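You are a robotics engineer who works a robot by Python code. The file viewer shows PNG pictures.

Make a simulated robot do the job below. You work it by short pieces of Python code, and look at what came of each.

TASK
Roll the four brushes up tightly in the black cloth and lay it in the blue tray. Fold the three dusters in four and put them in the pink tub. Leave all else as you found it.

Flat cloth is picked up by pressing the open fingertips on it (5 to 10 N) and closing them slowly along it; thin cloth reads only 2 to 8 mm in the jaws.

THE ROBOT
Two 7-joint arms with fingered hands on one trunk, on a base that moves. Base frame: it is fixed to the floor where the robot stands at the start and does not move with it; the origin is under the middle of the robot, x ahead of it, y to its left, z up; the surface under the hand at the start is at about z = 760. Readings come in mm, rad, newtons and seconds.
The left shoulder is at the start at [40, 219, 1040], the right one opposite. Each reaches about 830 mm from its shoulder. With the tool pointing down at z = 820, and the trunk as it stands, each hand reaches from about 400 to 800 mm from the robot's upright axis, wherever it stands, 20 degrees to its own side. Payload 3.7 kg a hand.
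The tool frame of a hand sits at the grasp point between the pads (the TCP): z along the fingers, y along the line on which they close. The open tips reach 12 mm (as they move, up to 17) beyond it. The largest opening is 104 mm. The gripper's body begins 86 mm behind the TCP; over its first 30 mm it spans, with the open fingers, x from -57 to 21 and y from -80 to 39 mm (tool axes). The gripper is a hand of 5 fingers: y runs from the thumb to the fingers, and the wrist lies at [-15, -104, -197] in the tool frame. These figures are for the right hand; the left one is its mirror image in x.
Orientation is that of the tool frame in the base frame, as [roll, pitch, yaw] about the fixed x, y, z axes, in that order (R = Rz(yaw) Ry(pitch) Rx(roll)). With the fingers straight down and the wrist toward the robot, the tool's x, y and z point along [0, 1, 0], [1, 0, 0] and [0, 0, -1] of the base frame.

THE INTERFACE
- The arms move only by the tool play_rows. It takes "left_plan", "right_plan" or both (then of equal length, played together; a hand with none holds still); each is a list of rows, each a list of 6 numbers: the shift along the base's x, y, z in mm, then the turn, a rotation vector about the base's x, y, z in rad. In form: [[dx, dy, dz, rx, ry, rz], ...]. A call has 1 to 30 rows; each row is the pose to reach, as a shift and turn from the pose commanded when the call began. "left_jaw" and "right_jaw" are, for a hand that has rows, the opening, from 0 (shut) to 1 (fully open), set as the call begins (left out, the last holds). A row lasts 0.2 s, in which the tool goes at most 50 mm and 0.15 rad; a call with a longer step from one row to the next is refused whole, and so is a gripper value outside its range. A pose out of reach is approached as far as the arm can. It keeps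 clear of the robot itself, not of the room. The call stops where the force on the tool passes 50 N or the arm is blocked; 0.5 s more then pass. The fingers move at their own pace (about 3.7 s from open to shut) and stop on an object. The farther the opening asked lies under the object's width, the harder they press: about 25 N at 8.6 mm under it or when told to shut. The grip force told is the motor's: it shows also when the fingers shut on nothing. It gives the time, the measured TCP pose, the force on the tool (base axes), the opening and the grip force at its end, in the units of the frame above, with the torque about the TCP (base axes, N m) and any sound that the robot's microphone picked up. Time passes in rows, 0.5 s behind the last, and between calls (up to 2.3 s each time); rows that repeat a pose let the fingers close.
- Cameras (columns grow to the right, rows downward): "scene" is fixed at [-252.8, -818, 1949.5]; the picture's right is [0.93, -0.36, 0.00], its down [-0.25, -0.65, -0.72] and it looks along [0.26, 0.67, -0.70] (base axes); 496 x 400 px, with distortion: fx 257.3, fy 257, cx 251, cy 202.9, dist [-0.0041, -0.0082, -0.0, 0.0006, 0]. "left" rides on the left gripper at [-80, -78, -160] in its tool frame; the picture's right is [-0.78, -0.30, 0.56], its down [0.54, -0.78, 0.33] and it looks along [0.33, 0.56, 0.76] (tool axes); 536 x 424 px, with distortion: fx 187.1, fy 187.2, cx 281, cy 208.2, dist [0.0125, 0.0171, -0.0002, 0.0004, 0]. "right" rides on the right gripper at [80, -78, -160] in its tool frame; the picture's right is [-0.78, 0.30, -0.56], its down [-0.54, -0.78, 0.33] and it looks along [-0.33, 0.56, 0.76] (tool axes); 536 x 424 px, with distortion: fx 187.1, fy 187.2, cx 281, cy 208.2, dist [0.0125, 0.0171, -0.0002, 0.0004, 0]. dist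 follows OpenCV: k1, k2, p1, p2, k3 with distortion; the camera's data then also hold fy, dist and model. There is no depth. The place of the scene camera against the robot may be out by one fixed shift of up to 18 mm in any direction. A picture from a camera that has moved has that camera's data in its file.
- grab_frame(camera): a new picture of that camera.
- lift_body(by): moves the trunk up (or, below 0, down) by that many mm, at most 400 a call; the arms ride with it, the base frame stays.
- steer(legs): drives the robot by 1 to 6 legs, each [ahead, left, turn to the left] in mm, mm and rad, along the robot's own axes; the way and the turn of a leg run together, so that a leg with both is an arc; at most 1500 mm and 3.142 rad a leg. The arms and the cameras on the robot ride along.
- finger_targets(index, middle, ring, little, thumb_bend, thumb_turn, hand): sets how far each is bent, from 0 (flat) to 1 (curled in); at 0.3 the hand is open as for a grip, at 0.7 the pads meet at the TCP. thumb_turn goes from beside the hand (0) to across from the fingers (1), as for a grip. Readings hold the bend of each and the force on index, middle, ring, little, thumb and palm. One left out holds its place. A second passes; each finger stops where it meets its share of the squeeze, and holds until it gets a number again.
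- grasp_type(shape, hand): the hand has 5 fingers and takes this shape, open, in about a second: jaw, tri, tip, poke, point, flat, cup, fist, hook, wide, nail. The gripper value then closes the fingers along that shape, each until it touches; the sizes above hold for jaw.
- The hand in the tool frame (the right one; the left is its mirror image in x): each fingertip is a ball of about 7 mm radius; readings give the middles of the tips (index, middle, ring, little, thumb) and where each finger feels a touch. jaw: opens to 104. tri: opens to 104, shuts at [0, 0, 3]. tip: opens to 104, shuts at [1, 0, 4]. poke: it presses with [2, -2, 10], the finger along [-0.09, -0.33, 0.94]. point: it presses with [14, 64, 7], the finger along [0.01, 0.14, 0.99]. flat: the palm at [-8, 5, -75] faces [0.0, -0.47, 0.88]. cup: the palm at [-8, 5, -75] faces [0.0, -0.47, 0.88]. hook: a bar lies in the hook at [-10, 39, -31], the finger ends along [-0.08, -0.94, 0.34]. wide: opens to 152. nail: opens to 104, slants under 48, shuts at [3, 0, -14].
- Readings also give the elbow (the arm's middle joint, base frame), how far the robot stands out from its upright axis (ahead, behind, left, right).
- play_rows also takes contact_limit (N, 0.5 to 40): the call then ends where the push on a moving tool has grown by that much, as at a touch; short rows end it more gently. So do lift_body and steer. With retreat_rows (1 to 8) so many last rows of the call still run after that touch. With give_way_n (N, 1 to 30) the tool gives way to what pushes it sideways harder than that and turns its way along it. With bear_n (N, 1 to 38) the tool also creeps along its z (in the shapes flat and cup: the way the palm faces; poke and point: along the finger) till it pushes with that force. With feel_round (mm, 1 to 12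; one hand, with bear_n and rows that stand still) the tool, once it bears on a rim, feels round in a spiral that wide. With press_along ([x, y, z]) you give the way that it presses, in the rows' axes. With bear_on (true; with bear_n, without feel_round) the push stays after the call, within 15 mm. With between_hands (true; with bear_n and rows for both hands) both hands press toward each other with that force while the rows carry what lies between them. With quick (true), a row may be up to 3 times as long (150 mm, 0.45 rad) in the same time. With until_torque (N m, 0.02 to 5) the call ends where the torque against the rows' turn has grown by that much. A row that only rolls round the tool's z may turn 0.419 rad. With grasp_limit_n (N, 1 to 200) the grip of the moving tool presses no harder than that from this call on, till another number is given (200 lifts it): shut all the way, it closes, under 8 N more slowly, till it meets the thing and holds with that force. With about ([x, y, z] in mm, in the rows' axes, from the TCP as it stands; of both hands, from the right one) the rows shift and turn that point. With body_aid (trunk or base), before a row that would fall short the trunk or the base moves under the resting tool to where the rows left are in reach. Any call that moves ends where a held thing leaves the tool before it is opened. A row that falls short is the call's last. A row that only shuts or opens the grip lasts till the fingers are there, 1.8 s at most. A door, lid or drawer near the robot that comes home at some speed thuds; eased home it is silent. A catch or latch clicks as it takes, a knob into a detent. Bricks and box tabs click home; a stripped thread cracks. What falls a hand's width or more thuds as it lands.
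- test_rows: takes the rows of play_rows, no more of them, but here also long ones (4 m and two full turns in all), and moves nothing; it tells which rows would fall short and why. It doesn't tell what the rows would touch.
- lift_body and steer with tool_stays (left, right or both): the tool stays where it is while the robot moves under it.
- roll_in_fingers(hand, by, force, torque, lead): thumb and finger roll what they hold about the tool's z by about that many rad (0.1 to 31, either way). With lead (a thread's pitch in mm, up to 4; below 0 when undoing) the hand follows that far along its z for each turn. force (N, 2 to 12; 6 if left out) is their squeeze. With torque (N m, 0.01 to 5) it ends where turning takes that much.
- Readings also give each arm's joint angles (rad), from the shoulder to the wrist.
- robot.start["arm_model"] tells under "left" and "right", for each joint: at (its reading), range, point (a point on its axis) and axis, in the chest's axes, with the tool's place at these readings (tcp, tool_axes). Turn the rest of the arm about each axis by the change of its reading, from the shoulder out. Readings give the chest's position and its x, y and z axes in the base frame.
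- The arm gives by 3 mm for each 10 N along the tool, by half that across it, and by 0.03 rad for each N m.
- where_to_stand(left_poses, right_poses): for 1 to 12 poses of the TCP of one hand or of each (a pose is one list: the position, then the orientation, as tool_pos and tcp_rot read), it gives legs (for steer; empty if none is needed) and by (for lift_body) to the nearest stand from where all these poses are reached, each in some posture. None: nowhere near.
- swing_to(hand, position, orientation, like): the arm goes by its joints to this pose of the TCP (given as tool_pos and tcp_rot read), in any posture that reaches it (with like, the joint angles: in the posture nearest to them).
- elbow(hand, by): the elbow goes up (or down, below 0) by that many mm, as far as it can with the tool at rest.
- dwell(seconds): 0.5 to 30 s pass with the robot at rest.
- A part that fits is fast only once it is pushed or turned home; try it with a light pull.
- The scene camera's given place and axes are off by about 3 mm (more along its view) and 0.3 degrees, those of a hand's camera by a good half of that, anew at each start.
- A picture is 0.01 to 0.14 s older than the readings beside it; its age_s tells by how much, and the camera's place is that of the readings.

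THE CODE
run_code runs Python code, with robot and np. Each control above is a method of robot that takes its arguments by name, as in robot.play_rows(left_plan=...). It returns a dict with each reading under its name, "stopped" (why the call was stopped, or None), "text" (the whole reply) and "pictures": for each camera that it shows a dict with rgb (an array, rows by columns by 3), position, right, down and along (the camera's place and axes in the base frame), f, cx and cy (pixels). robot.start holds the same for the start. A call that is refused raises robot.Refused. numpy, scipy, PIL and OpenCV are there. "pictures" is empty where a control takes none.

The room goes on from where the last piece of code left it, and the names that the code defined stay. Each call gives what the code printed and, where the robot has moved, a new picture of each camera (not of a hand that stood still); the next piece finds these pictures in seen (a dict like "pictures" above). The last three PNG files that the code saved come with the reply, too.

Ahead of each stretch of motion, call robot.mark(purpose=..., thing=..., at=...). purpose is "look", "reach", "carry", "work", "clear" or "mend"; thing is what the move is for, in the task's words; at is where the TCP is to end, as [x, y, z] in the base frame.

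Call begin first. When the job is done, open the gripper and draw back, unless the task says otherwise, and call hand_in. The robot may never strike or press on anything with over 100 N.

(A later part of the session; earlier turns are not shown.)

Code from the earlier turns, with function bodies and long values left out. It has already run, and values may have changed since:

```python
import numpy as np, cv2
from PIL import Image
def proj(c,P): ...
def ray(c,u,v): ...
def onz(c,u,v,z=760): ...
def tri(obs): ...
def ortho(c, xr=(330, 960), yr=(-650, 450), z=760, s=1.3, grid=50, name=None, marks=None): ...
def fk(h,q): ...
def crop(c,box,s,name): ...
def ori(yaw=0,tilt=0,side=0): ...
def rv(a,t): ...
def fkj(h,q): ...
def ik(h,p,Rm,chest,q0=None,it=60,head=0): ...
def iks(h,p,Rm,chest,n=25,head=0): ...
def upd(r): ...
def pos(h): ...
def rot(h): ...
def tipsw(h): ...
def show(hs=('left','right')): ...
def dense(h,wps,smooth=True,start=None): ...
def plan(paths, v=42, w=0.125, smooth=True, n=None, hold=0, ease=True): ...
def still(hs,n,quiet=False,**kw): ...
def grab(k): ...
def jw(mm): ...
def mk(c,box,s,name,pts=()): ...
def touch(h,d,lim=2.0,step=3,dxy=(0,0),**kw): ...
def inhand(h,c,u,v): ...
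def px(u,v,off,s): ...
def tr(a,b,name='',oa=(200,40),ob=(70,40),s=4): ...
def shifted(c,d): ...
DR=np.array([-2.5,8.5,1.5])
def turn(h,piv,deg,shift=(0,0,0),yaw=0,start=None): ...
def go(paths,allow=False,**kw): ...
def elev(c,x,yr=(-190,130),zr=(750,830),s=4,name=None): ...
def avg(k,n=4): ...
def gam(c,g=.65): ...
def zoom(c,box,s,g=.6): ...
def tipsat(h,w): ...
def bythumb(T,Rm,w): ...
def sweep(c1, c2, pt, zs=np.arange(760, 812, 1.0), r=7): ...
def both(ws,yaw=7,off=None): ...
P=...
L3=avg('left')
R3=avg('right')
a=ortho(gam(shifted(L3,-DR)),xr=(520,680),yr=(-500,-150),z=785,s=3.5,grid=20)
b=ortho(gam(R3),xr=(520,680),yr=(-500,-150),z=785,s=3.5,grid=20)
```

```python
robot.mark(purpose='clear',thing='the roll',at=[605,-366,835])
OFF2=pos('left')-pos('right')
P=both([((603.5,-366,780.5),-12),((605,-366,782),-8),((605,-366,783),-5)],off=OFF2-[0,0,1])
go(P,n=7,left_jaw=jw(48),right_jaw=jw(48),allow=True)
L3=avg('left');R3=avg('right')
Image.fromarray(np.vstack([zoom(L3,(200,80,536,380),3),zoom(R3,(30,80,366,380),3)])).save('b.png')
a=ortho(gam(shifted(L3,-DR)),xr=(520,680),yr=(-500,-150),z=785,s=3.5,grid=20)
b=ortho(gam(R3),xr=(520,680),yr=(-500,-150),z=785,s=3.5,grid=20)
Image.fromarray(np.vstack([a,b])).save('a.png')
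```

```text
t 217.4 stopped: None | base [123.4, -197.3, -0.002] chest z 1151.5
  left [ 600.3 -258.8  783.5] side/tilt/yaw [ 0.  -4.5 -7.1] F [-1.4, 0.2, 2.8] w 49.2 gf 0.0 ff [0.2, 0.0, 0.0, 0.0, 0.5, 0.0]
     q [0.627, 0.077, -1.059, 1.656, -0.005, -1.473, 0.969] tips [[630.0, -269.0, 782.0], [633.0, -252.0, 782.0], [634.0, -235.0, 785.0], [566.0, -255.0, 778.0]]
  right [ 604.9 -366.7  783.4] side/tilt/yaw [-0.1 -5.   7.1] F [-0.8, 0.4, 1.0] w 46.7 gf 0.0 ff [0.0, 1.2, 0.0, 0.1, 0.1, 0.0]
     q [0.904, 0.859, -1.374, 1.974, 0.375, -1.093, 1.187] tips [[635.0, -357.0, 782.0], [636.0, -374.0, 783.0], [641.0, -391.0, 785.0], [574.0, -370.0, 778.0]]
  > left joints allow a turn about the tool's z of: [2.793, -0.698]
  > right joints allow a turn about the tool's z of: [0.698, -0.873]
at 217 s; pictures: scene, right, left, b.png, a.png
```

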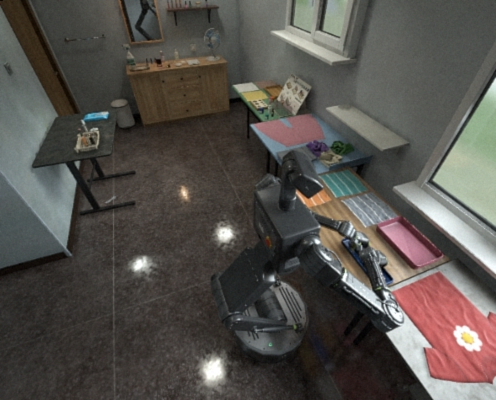

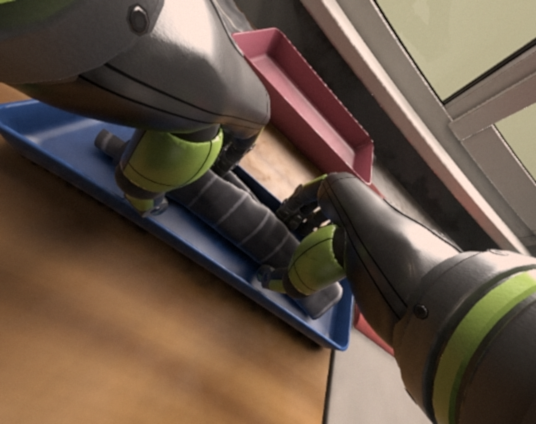

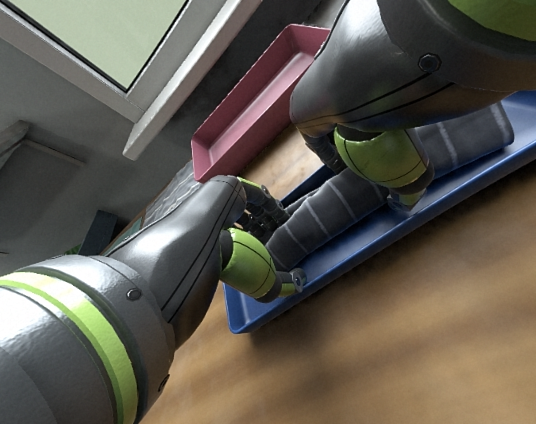

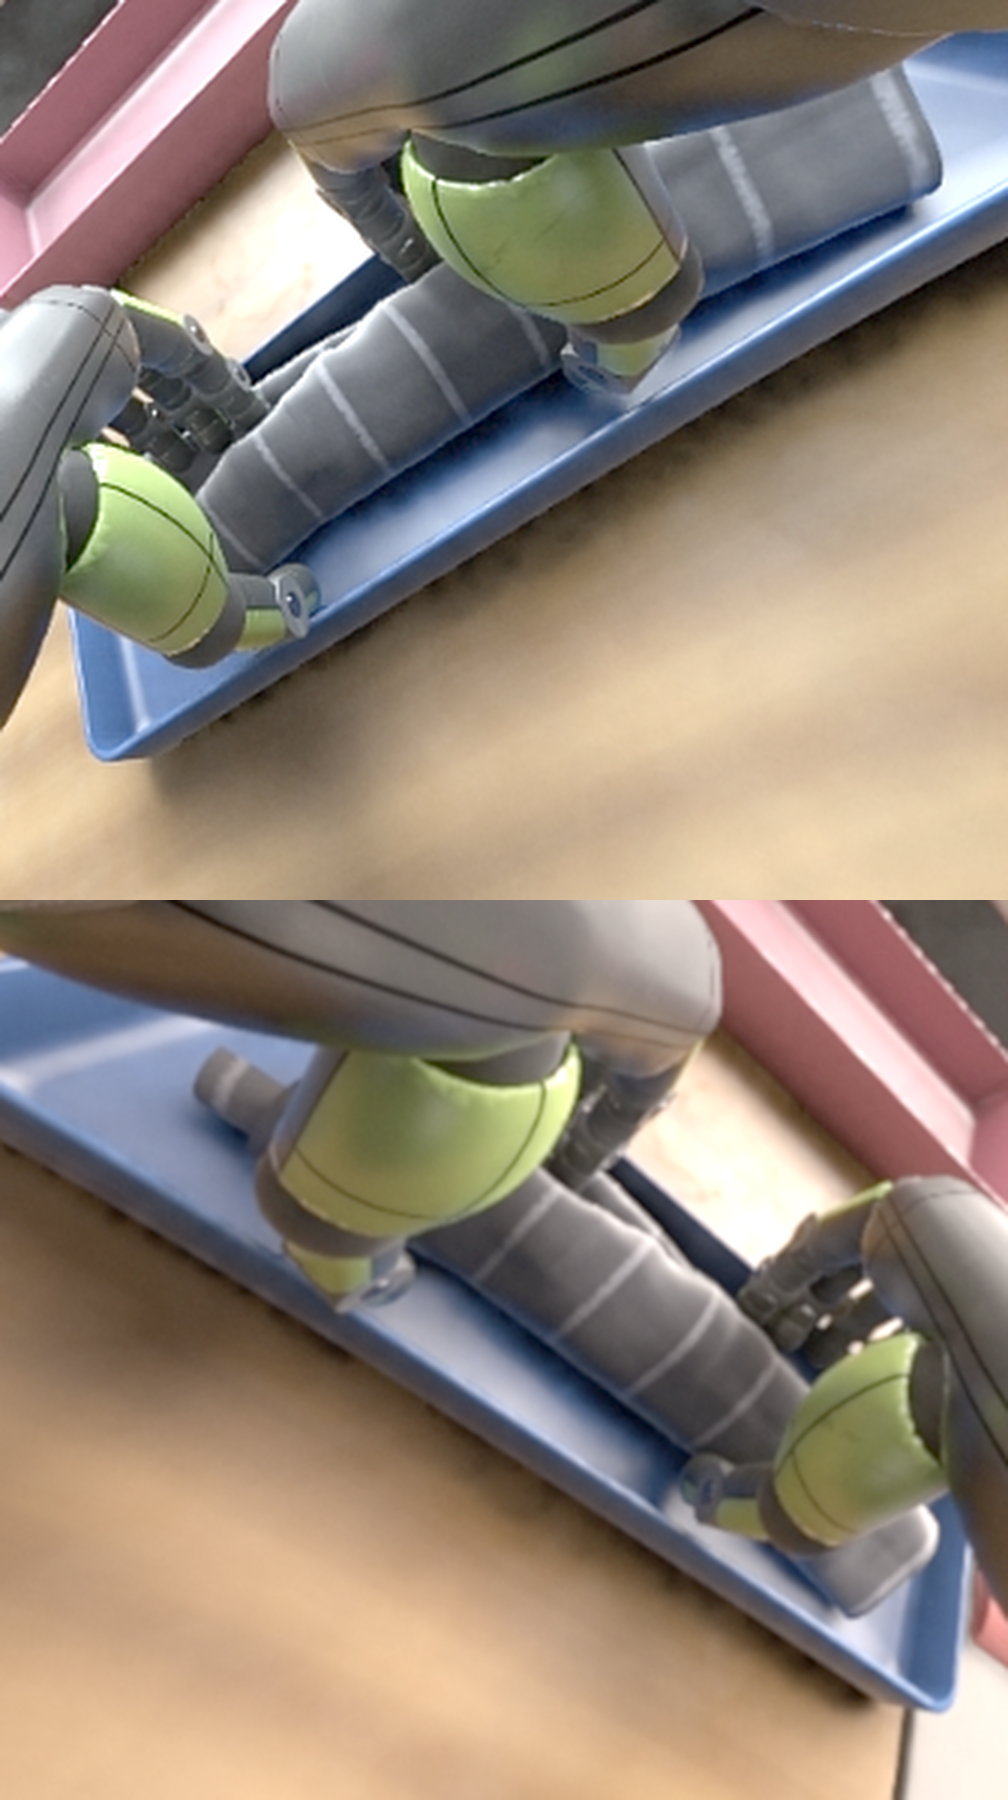

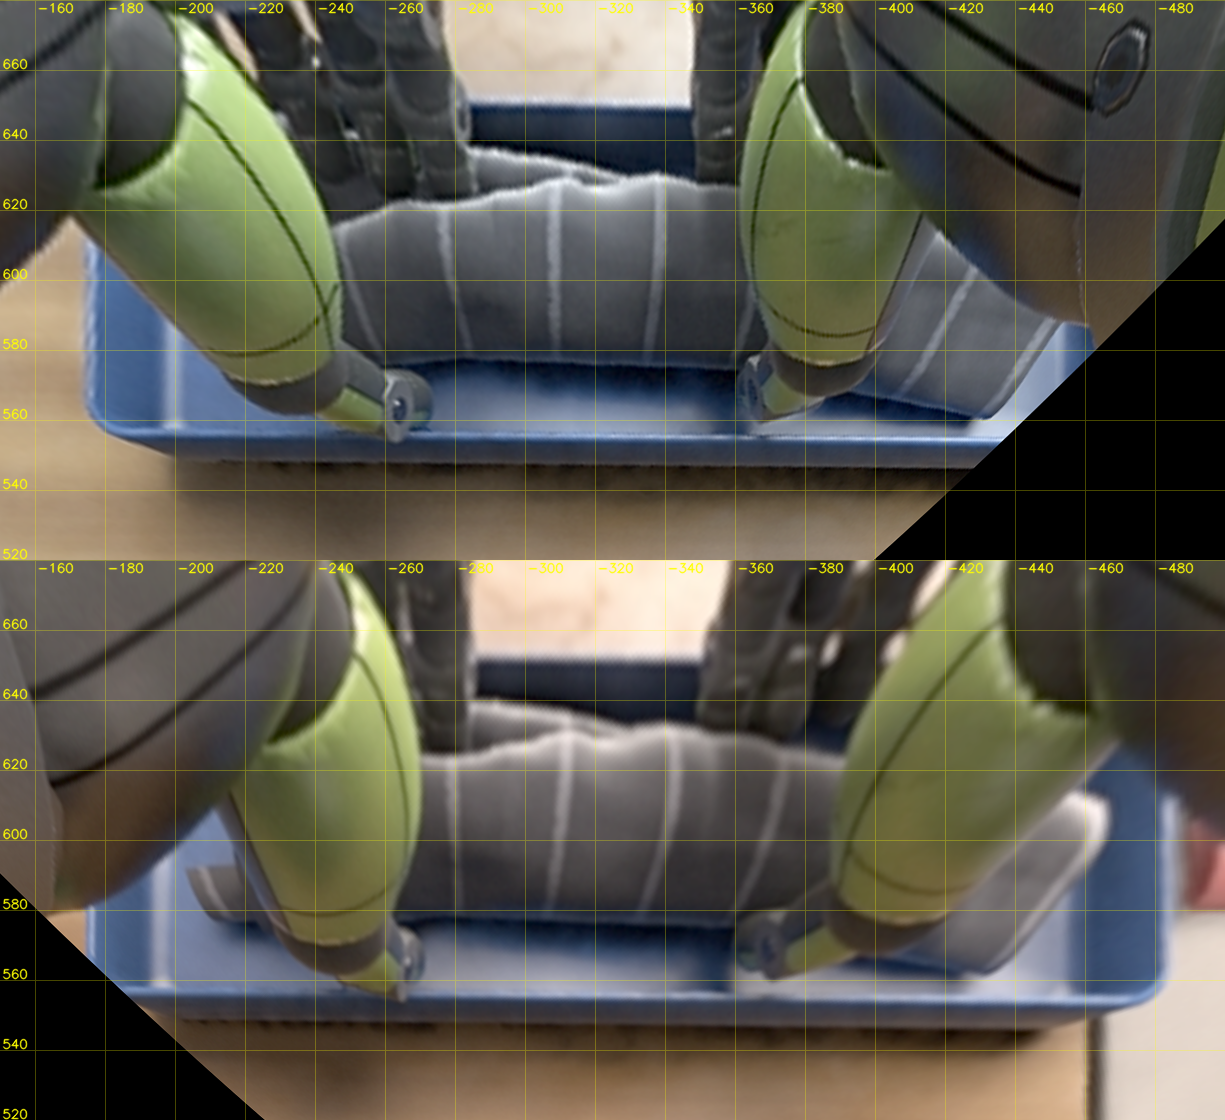

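```python
P={'left':[(pos('left')+[2,0,12],ori(-7,-2,0)),(pos('left')+[6,6,34],ori(-7,3,0)),(pos('left')+[25,45,75],ori(-7,10,0))],
   'right':[(pos('right')+[0,0,12],ori(7,-2,0)),(pos('right')+[2,-2,34],ori(7,3,0)),(pos('right')+[20,-20,75],ori(7,10,0))]}
go(P,n=10,allow=True)
L3=avg('left',6);R3=avg('right',6)
Image.fromarray(np.vstack([zoom(L3,(230,80,536,340),4),zoom(R3,(40,80,346,340),4)])).save('b.png')
a=ortho(gam(shifted(L3,-DR)),xr=(530,680),yr=(-500,-150),z=780,s=4,grid=20)
b=ortho(gam(R3),xr=(530,680),yr=(-500,-150),z=780,s=4,grid=20)
Image.fromarray(np.vstack([a,b])).save('a.png')
```

```text
t 219.9 stopped: None | base [123.4, -197.3, -0.002] chest z 1150.7
  left [ 626.6 -214.   857.5] side/tilt/yaw [ 0.   9.9 -7. ] F [-0.6, 0.3, -0.2] w 48.5 gf 0.1 ff [0.1, 0.0, 0.0, 0.0, 0.1, 0.0]
     q [0.899, 0.131, -0.949, 1.604, 0.456, -1.7, 0.864] tips [[655.0, -224.0, 848.0], [658.0, -207.0, 848.0], [660.0, -190.0, 851.0], [594.0, -210.0, 861.0]]
  right [ 624.8 -385.9  857.1] side/tilt/yaw [ 0.1 10.2  6.8] F [-0.1, 0.4, 0.0] w 47.7 gf 0.0 ff [0.1, 0.1, 0.0, 0.0, 0.1, 0.0]
     q [1.173, 0.829, -1.311, 1.838, 0.944, -1.297, 0.894] tips [[653.0, -376.0, 848.0], [656.0, -393.0, 848.0], [660.0, -410.0, 850.0], [593.0, -389.0, 860.0]]
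  > left joints allow a turn about the tool's z of: [2.094, -1.745]
  > right joints allow a turn about the tool's z of: [2.793, -2.443]
at 220 s; pictures: scene, right, left, a.png
```

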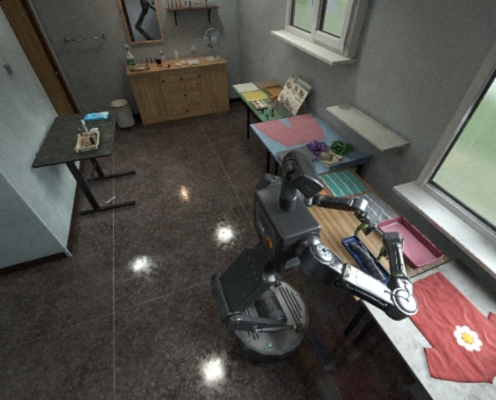

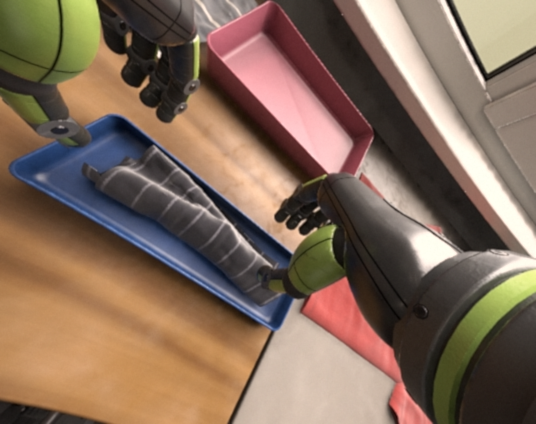

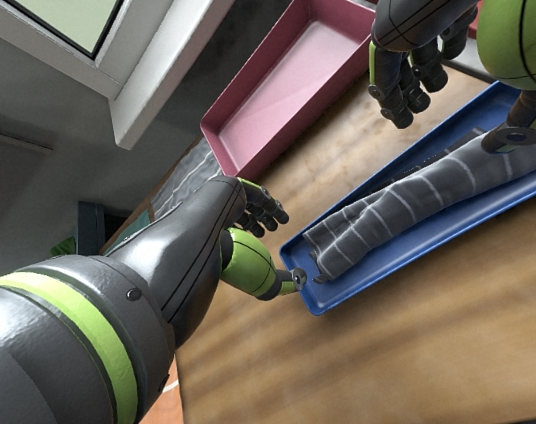

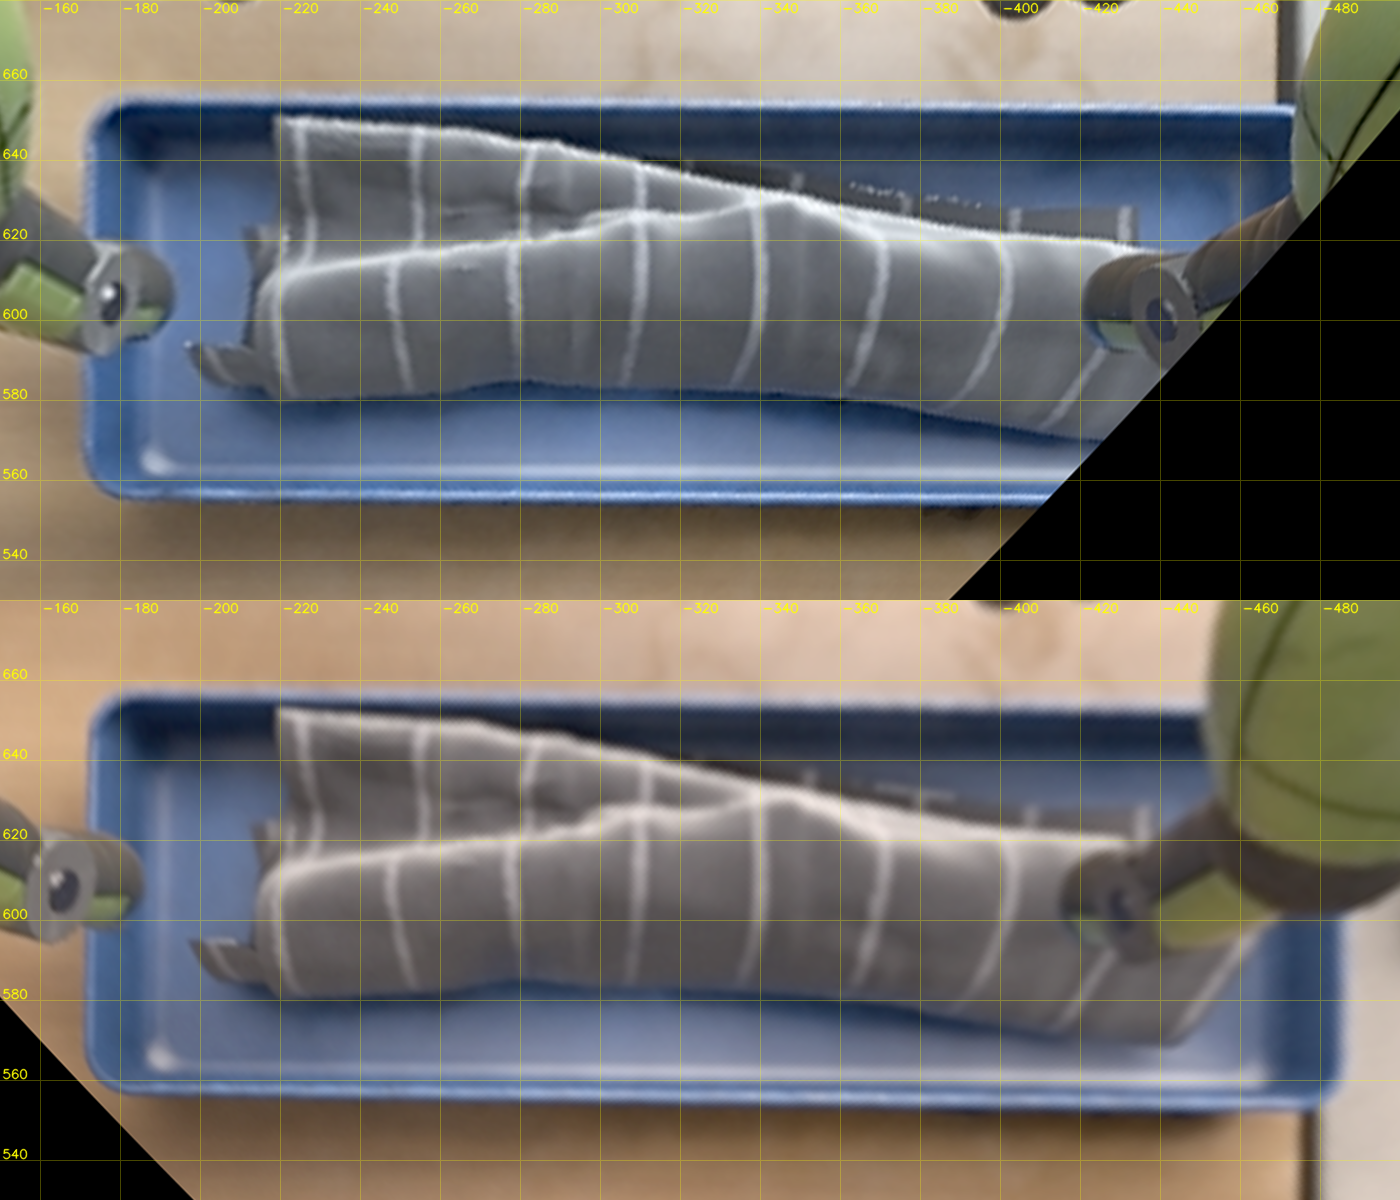

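```python
L3=avg('left',10);R3=avg('right',10);S3=avg('scene',10)
Image.fromarray(zoom(L3,(290,160,440,300),9,.75)).save('a.png')
Image.fromarray(zoom(R3,(70,130,230,260),9,.75)).save('b.png')
Image.fromarray(zoom(S3,(330,225,400,295),14,.75)).save('c.png')
print(L3['position'],R3['position'])
for pt in [(640,-226),(640,-254),(638,-282),(633,-310),(622,-227),(626,-255),(600,-249),(602,-279),(605,-310),(605,-340),(605,-370),(605,-400),(625,-404),(628,-377),(633,-350)]:
    print(pt,sweep(shifted(L3,-DR+[1,0,0]),R3,pt+(780,),r=6))
```

```text
[ 568.5 -287.3 1028.2] [ 568.  -313.4 1029.1]
(640, -226) (array([ 643. , -222.9,  769. ]), np.float64(0.98))
(640, -254) (array([ 643.9, -251.6,  766. ]), np.float64(0.98))
(638, -282) (array([ 640.9, -281.4,  769. ]), np.float64(0.98))
(633, -310) (array([ 637.2, -311. ,  763. ]), np.float64(0.95))
(622, -227) (array([ 626.1, -221.4,  760. ]), np.float64(0.95))
(626, -255) (array([ 630.4, -251.7,  760. ]), np.float64(0.96))
(600, -249) (array([ 599.8, -249.4,  782. ]), np.float64(0.98))
(602, -279) (array([ 601.3, -279.4,  786. ]), np.float64(0.98))
(605, -310) (array([ 604.6, -309.8,  783. ]), np.float64(0.98))
(605, -340) (array([ 605., -340.,  780.]), np.float64(0.97))
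(605, -370) (array([ 606.1, -372.4,  772. ]), np.float64(0.97))
(605, -400) (array([ 607.5, -408. ,  761. ]), np.float64(0.95))
(625, -404) (array([ 629.3, -412.8,  760. ]), np.float64(0.92))
(628, -377) (array([ 621. , -366.8,  811. ]), np.float64(0.96))
(633, -350) (array([ 637.9, -354.4,  760. ]), np.float64(0.95))
at 220 s; pictures: a.png, b.png, c.png
```

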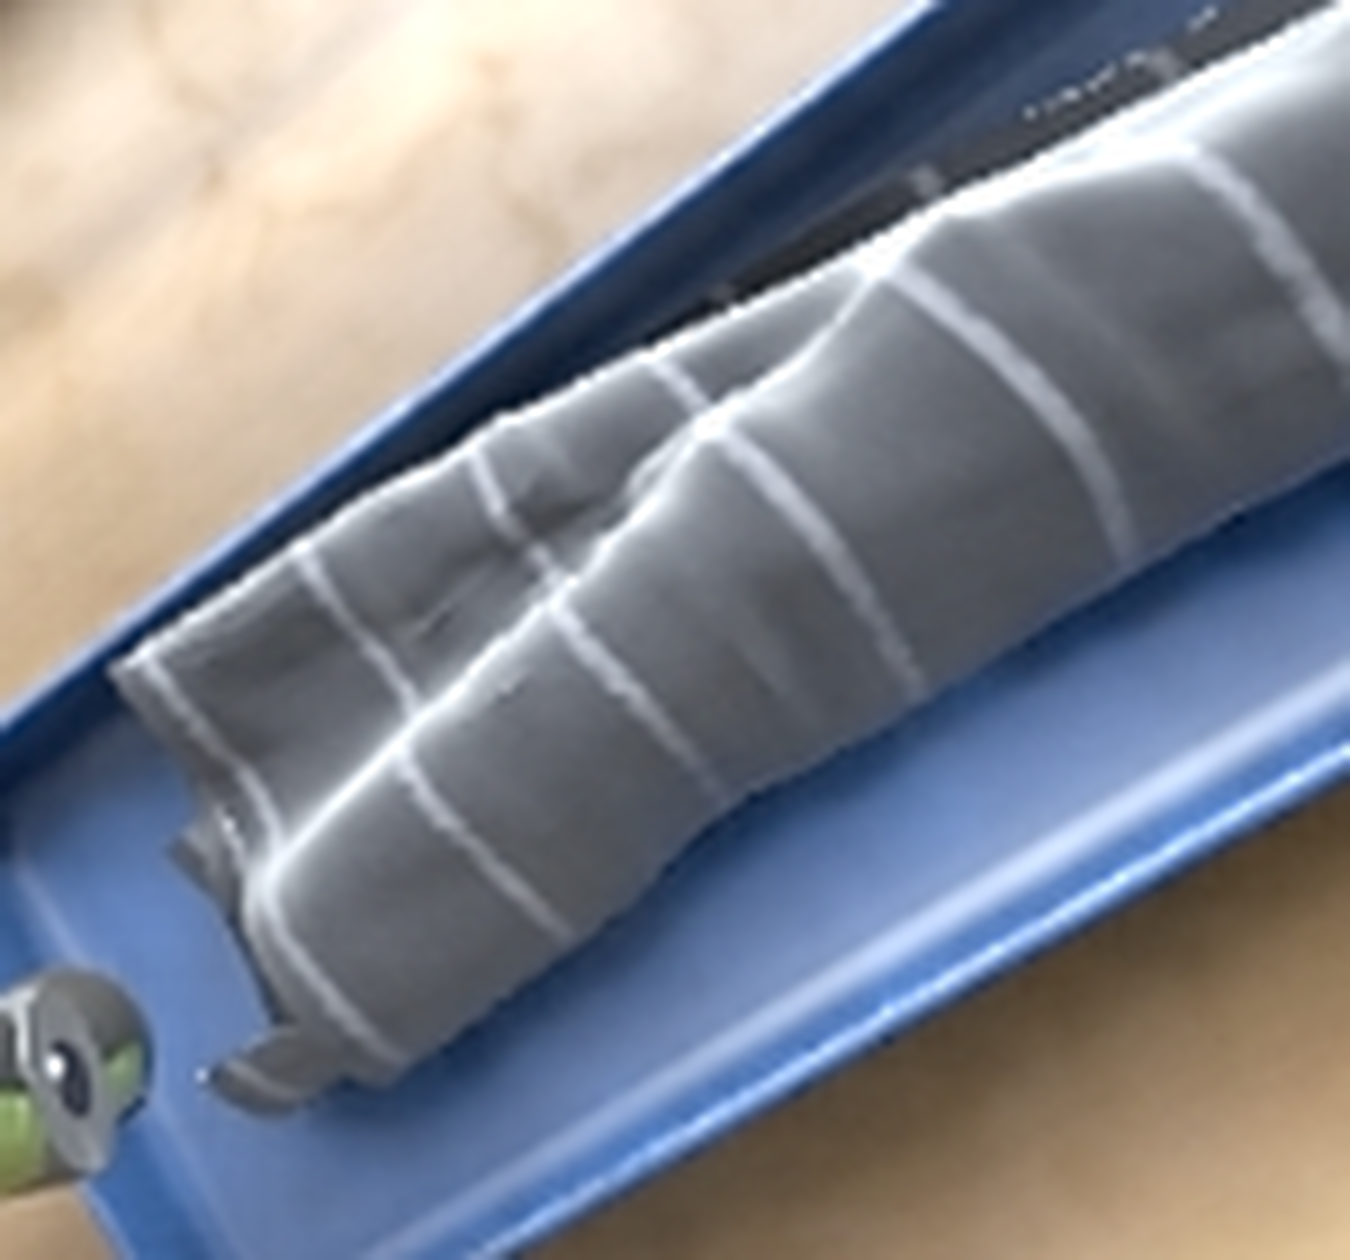

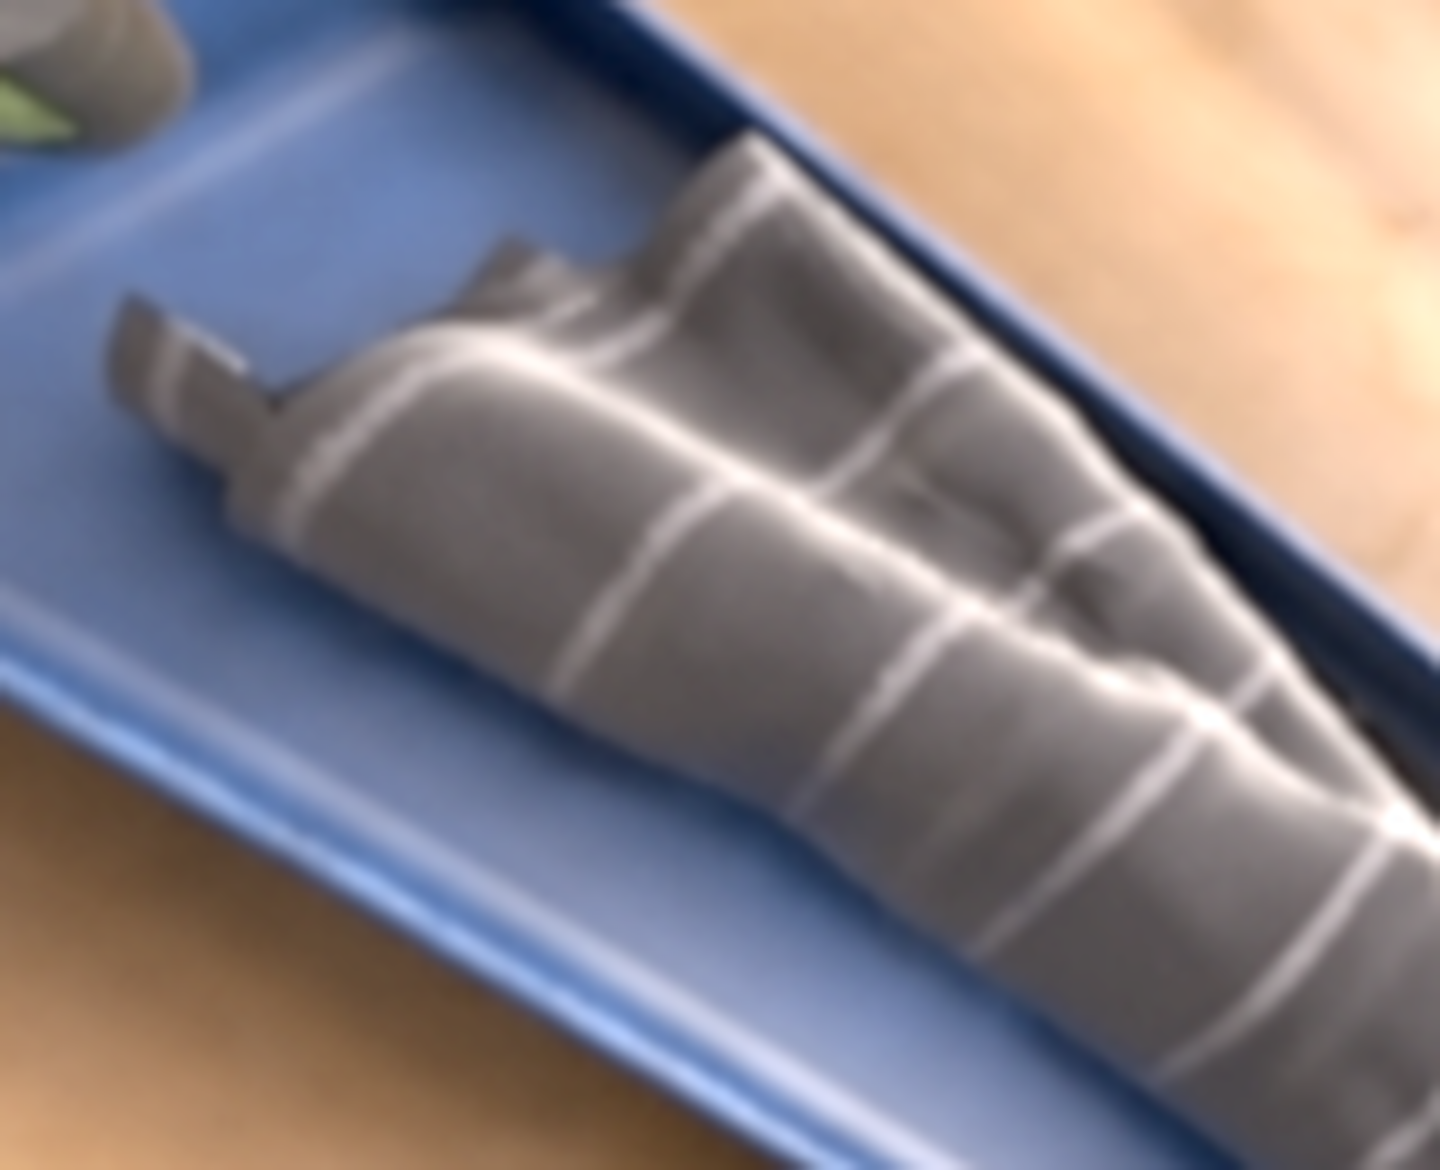

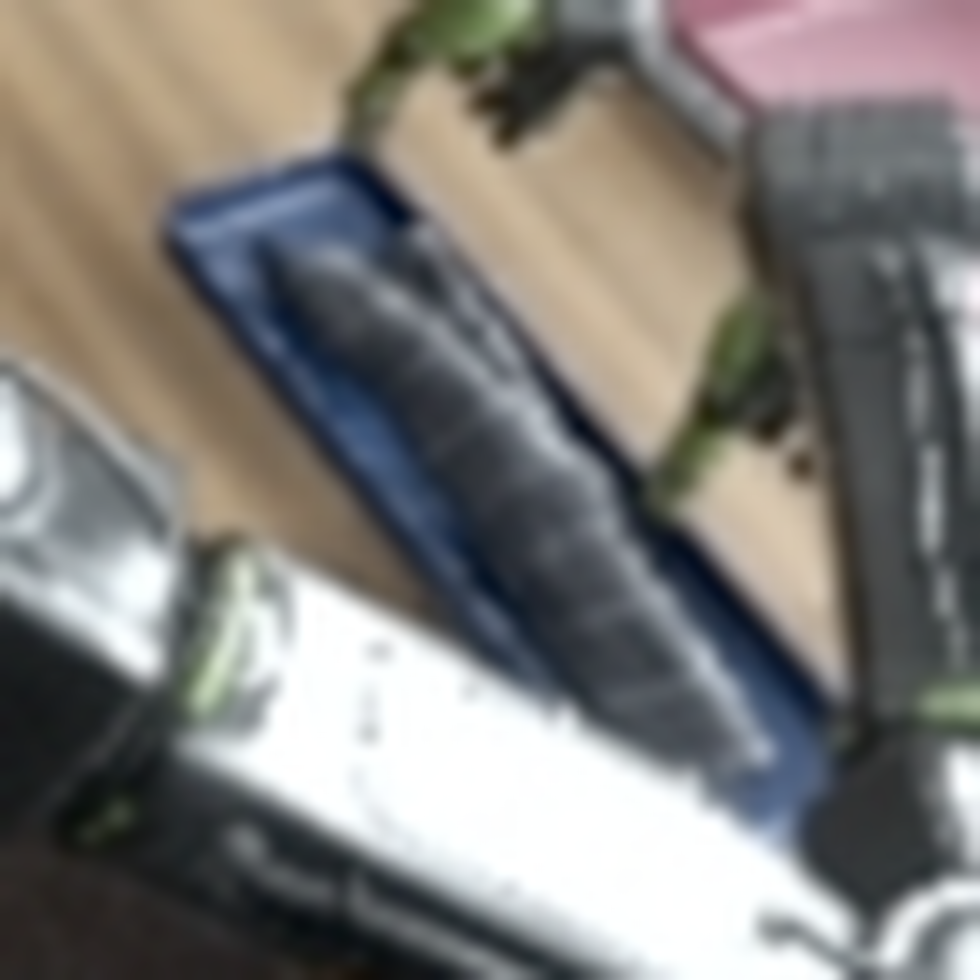

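```python
RL=ori(-7,0,0);RR=ori(7,0,0)
tl=np.array([573.5,-260,775.])+DR;tr=np.array([570,-374,775.])
pl=bythumb(tl,RL,84);pr=bythumb(tr,RR,84)
robot.mark(purpose='mend',thing='the roll',at=pl.round().tolist())
go({'left':[(pl+[0,6,52],RL),(pl+[0,0,28],RL),(pl,RL)],'right':[(pr+[0,-2,52],RR),(pr+[0,0,28],RR),(pr,RR)]},n=13,left_jaw=jw(84),right_jaw=jw(84))
L3=avg('left');R3=avg('right')
a=ortho(gam(shifted(L3,-DR)),xr=(530,680),yr=(-500,-150),z=780,s=4,grid=20)
b=ortho(gam(R3),xr=(530,680),yr=(-500,-150),z=780,s=4,grid=20)
Image.fromarray(np.vstack([a,b])).save('a.png')
```

```text
t 223.0 stopped: None | base [123.4, -197.3, -0.002] chest z 1150.2
  left [ 619.5 -257.3  779.5] side/tilt/yaw [-0.1  0.2 -7. ] F [-0.2, -0.1, 0.1] w 85.3 gf 0.1 ff [0.1, 0.1, 0.0, 0.1, 0.0, 0.0]
     q [0.756, 0.087, -1.11, 1.546, 0.175, -1.454, 1.002] tips [[667.0, -270.0, 775.0], [669.0, -252.0, 776.0], [672.0, -235.0, 778.0], [569.0, -251.0, 777.0]]
  right [ 618.8 -368.   778.7] side/tilt/yaw [-0.2  0.   7.1] F [-0.2, 0.2, 0.2] w 84.5 gf 0.1 ff [0.1, 0.1, 0.0, 0.0, 0.0, 0.0]
     q [0.981, 0.82, -1.398, 1.878, 0.532, -1.091, 1.108] tips [[667.0, -356.0, 774.0], [669.0, -372.0, 774.0], [671.0, -390.0, 779.0], [569.0, -374.0, 776.0]]
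  > left joints allow a turn about the tool's z of: [2.269, -0.698]
  > right joints allow a turn about the tool's z of: [0.698, -3.491]
at 223 s; pictures: scene, right, left, a.png
```

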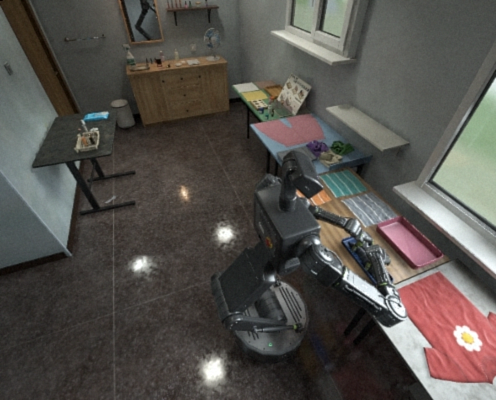

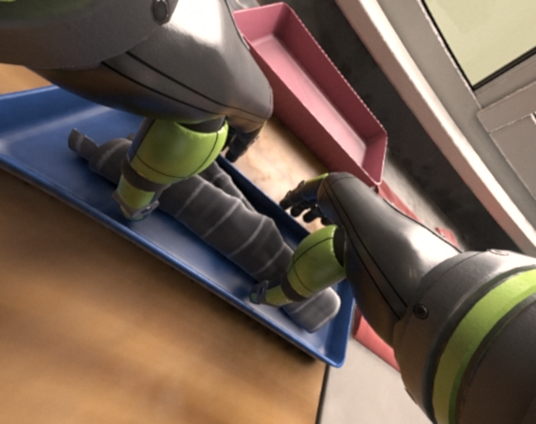

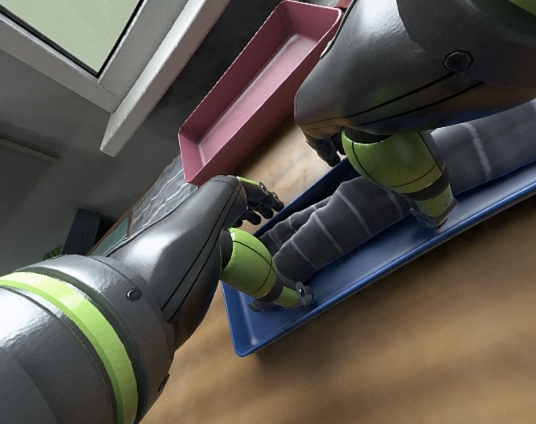

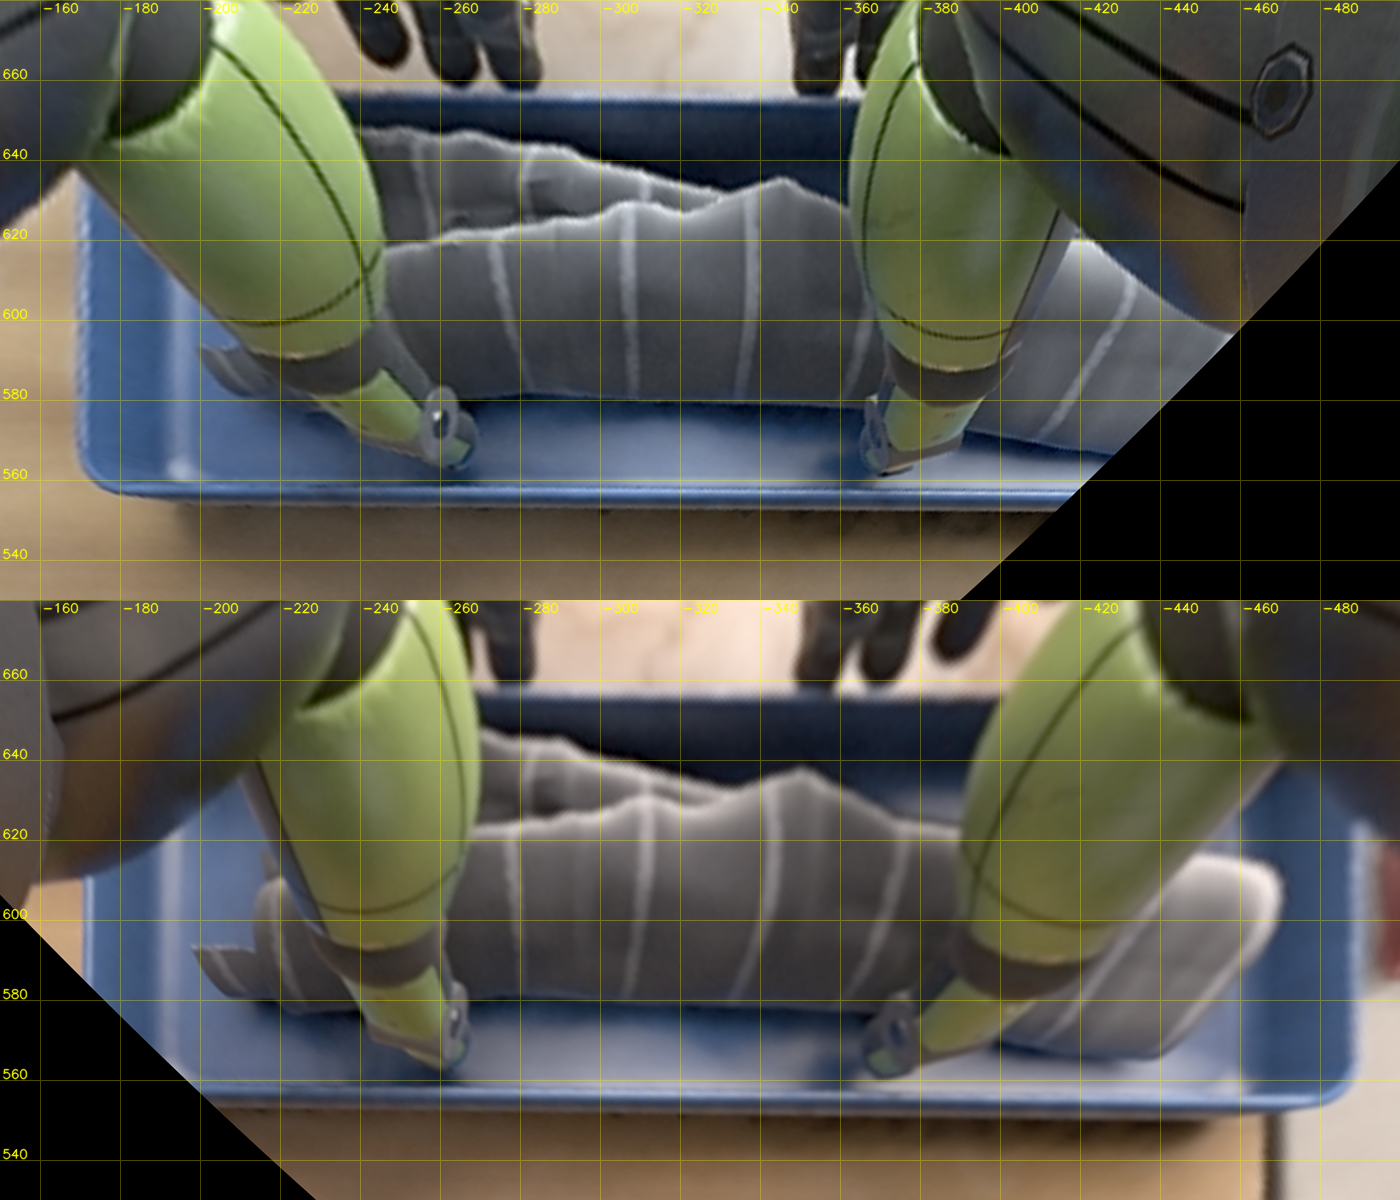

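```python
P={'left':[(pos('left')+d,None) for d in np.array([(5,0,-3.5),(12,0,-2),(19,0,2.5),(26,0,8)])],
   'right':[(pos('right')+d,None) for d in np.array([(4,0,-3.5),(11,0,-2),(18,0,2),(24,0,7)])]}
robot.mark(purpose='work',thing='the roll',at=P['left'][-1][0].round().tolist())
go(P,n=10)
L3=avg('left');R3=avg('right')
a=ortho(gam(shifted(L3,-DR)),xr=(530,680),yr=(-500,-150),z=780,s=4,grid=20)
b=ortho(gam(R3),xr=(530,680),yr=(-500,-150),z=780,s=4,grid=20)
Image.fromarray(np.vstack([a,b])).save('a.png')
```

```text
t 225.5 stopped: None | base [123.4, -197.3, -0.002] chest z 1150.2
  left [ 645.3 -257.4  787.6] side/tilt/yaw [-0.1  0.2 -7. ] F [-0.8, 0.1, 0.3] w 85.5 gf 0.1 ff [0.0, 0.0, 0.1, 0.0, 0.1, 0.0]
     q [0.801, 0.063, -1.079, 1.459, 0.208, -1.417, 0.958] tips [[693.0, -270.0, 783.0], [695.0, -253.0, 784.0], [697.0, -235.0, 786.0], [595.0, -251.0, 785.0]]
  right [ 643.  -368.5  785.5] side/tilt/yaw [-0.2  0.   7.1] F [-0.6, 0.2, 0.2] w 84.5 gf 0.0 ff [0.0, 0.1, 0.1, 0.0, 0.0, 0.0]
     q [1.012, 0.784, -1.382, 1.796, 0.586, -1.073, 1.049] tips [[691.0, -356.0, 781.0], [693.0, -373.0, 781.0], [696.0, -390.0, 785.0], [594.0, -375.0, 783.0]]
  > left joints allow a turn about the tool's z of: [1.92, -0.698]
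  > right joints allow a turn about the tool's z of: [0.698, -3.142]
at 226 s; pictures: scene, right, left, a.png
```

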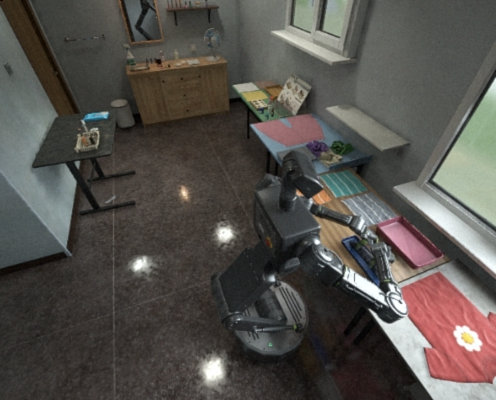

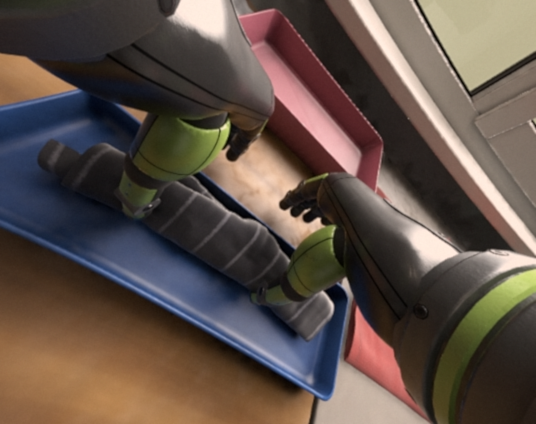

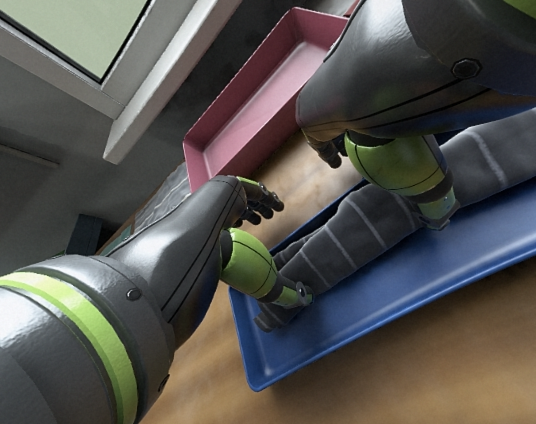

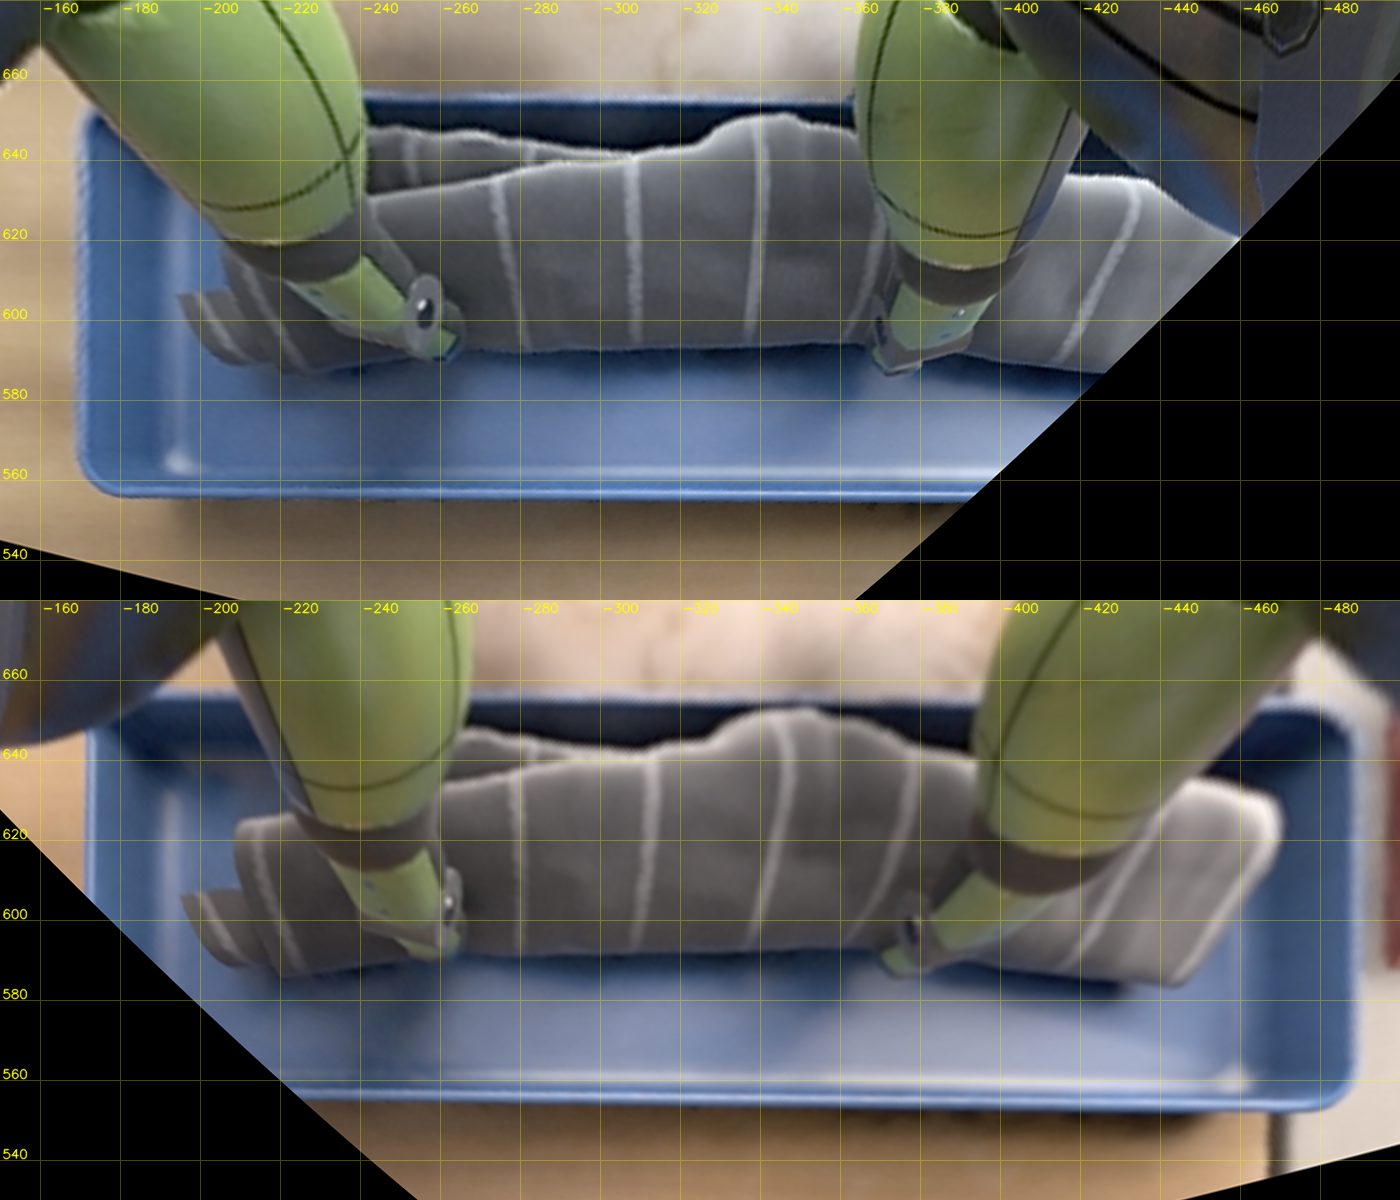

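```python
P={'left':[(pos('left')+d,None) for d in np.array([(3,0,-2.5),(9,0,-3)])],
   'right':[(pos('right')+d,None) for d in np.array([(1,0,-1),(3,0,-1.5)])]}
robot.mark(purpose='work',thing='the roll',at=P['left'][-1][0].round().tolist())
go(P,n=5)
L3=avg('left');R3=avg('right')
a=ortho(gam(shifted(L3,-DR)),xr=(530,680),yr=(-500,-150),z=780,s=4,grid=20)
b=ortho(gam(R3),xr=(530,680),yr=(-500,-150),z=780,s=4,grid=20)
Image.fromarray(np.vstack([a,b])).save('a.png')
```

```text
t 226.7 stopped: None | base [123.4, -197.3, -0.002] chest z 1150.2
  left [ 653.7 -257.7  784.6] side/tilt/yaw [-0.1  0.3 -6.9] F [-1.2, 0.6, 0.4] w 85.7 gf 0.0 ff [0.0, 0.1, 0.0, 0.1, 0.0, 0.0]
     q [0.81, 0.052, -1.073, 1.415, 0.213, -1.389, 0.946] tips [[702.0, -270.0, 780.0], [704.0, -253.0, 781.0], [706.0, -236.0, 783.0], [603.0, -252.0, 782.0]]
  right [ 645.4 -368.   784. ] side/tilt/yaw [-0.1  0.1  7.1] F [-0.2, 0.3, 0.0] w 84.5 gf 0.0 ff [0.0, 0.0, 0.0, 0.0, 0.0, 0.0]
     q [1.012, 0.778, -1.382, 1.782, 0.588, -1.066, 1.044] tips [[693.0, -356.0, 779.0], [695.0, -372.0, 779.0], [698.0, -390.0, 784.0], [596.0, -374.0, 781.0]]
  > left joints allow a turn about the tool's z of: [1.92, -0.698]
  > right joints allow a turn about the tool's z of: [0.698, -2.793]
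at 227 s; pictures: scene, left, a.png
```

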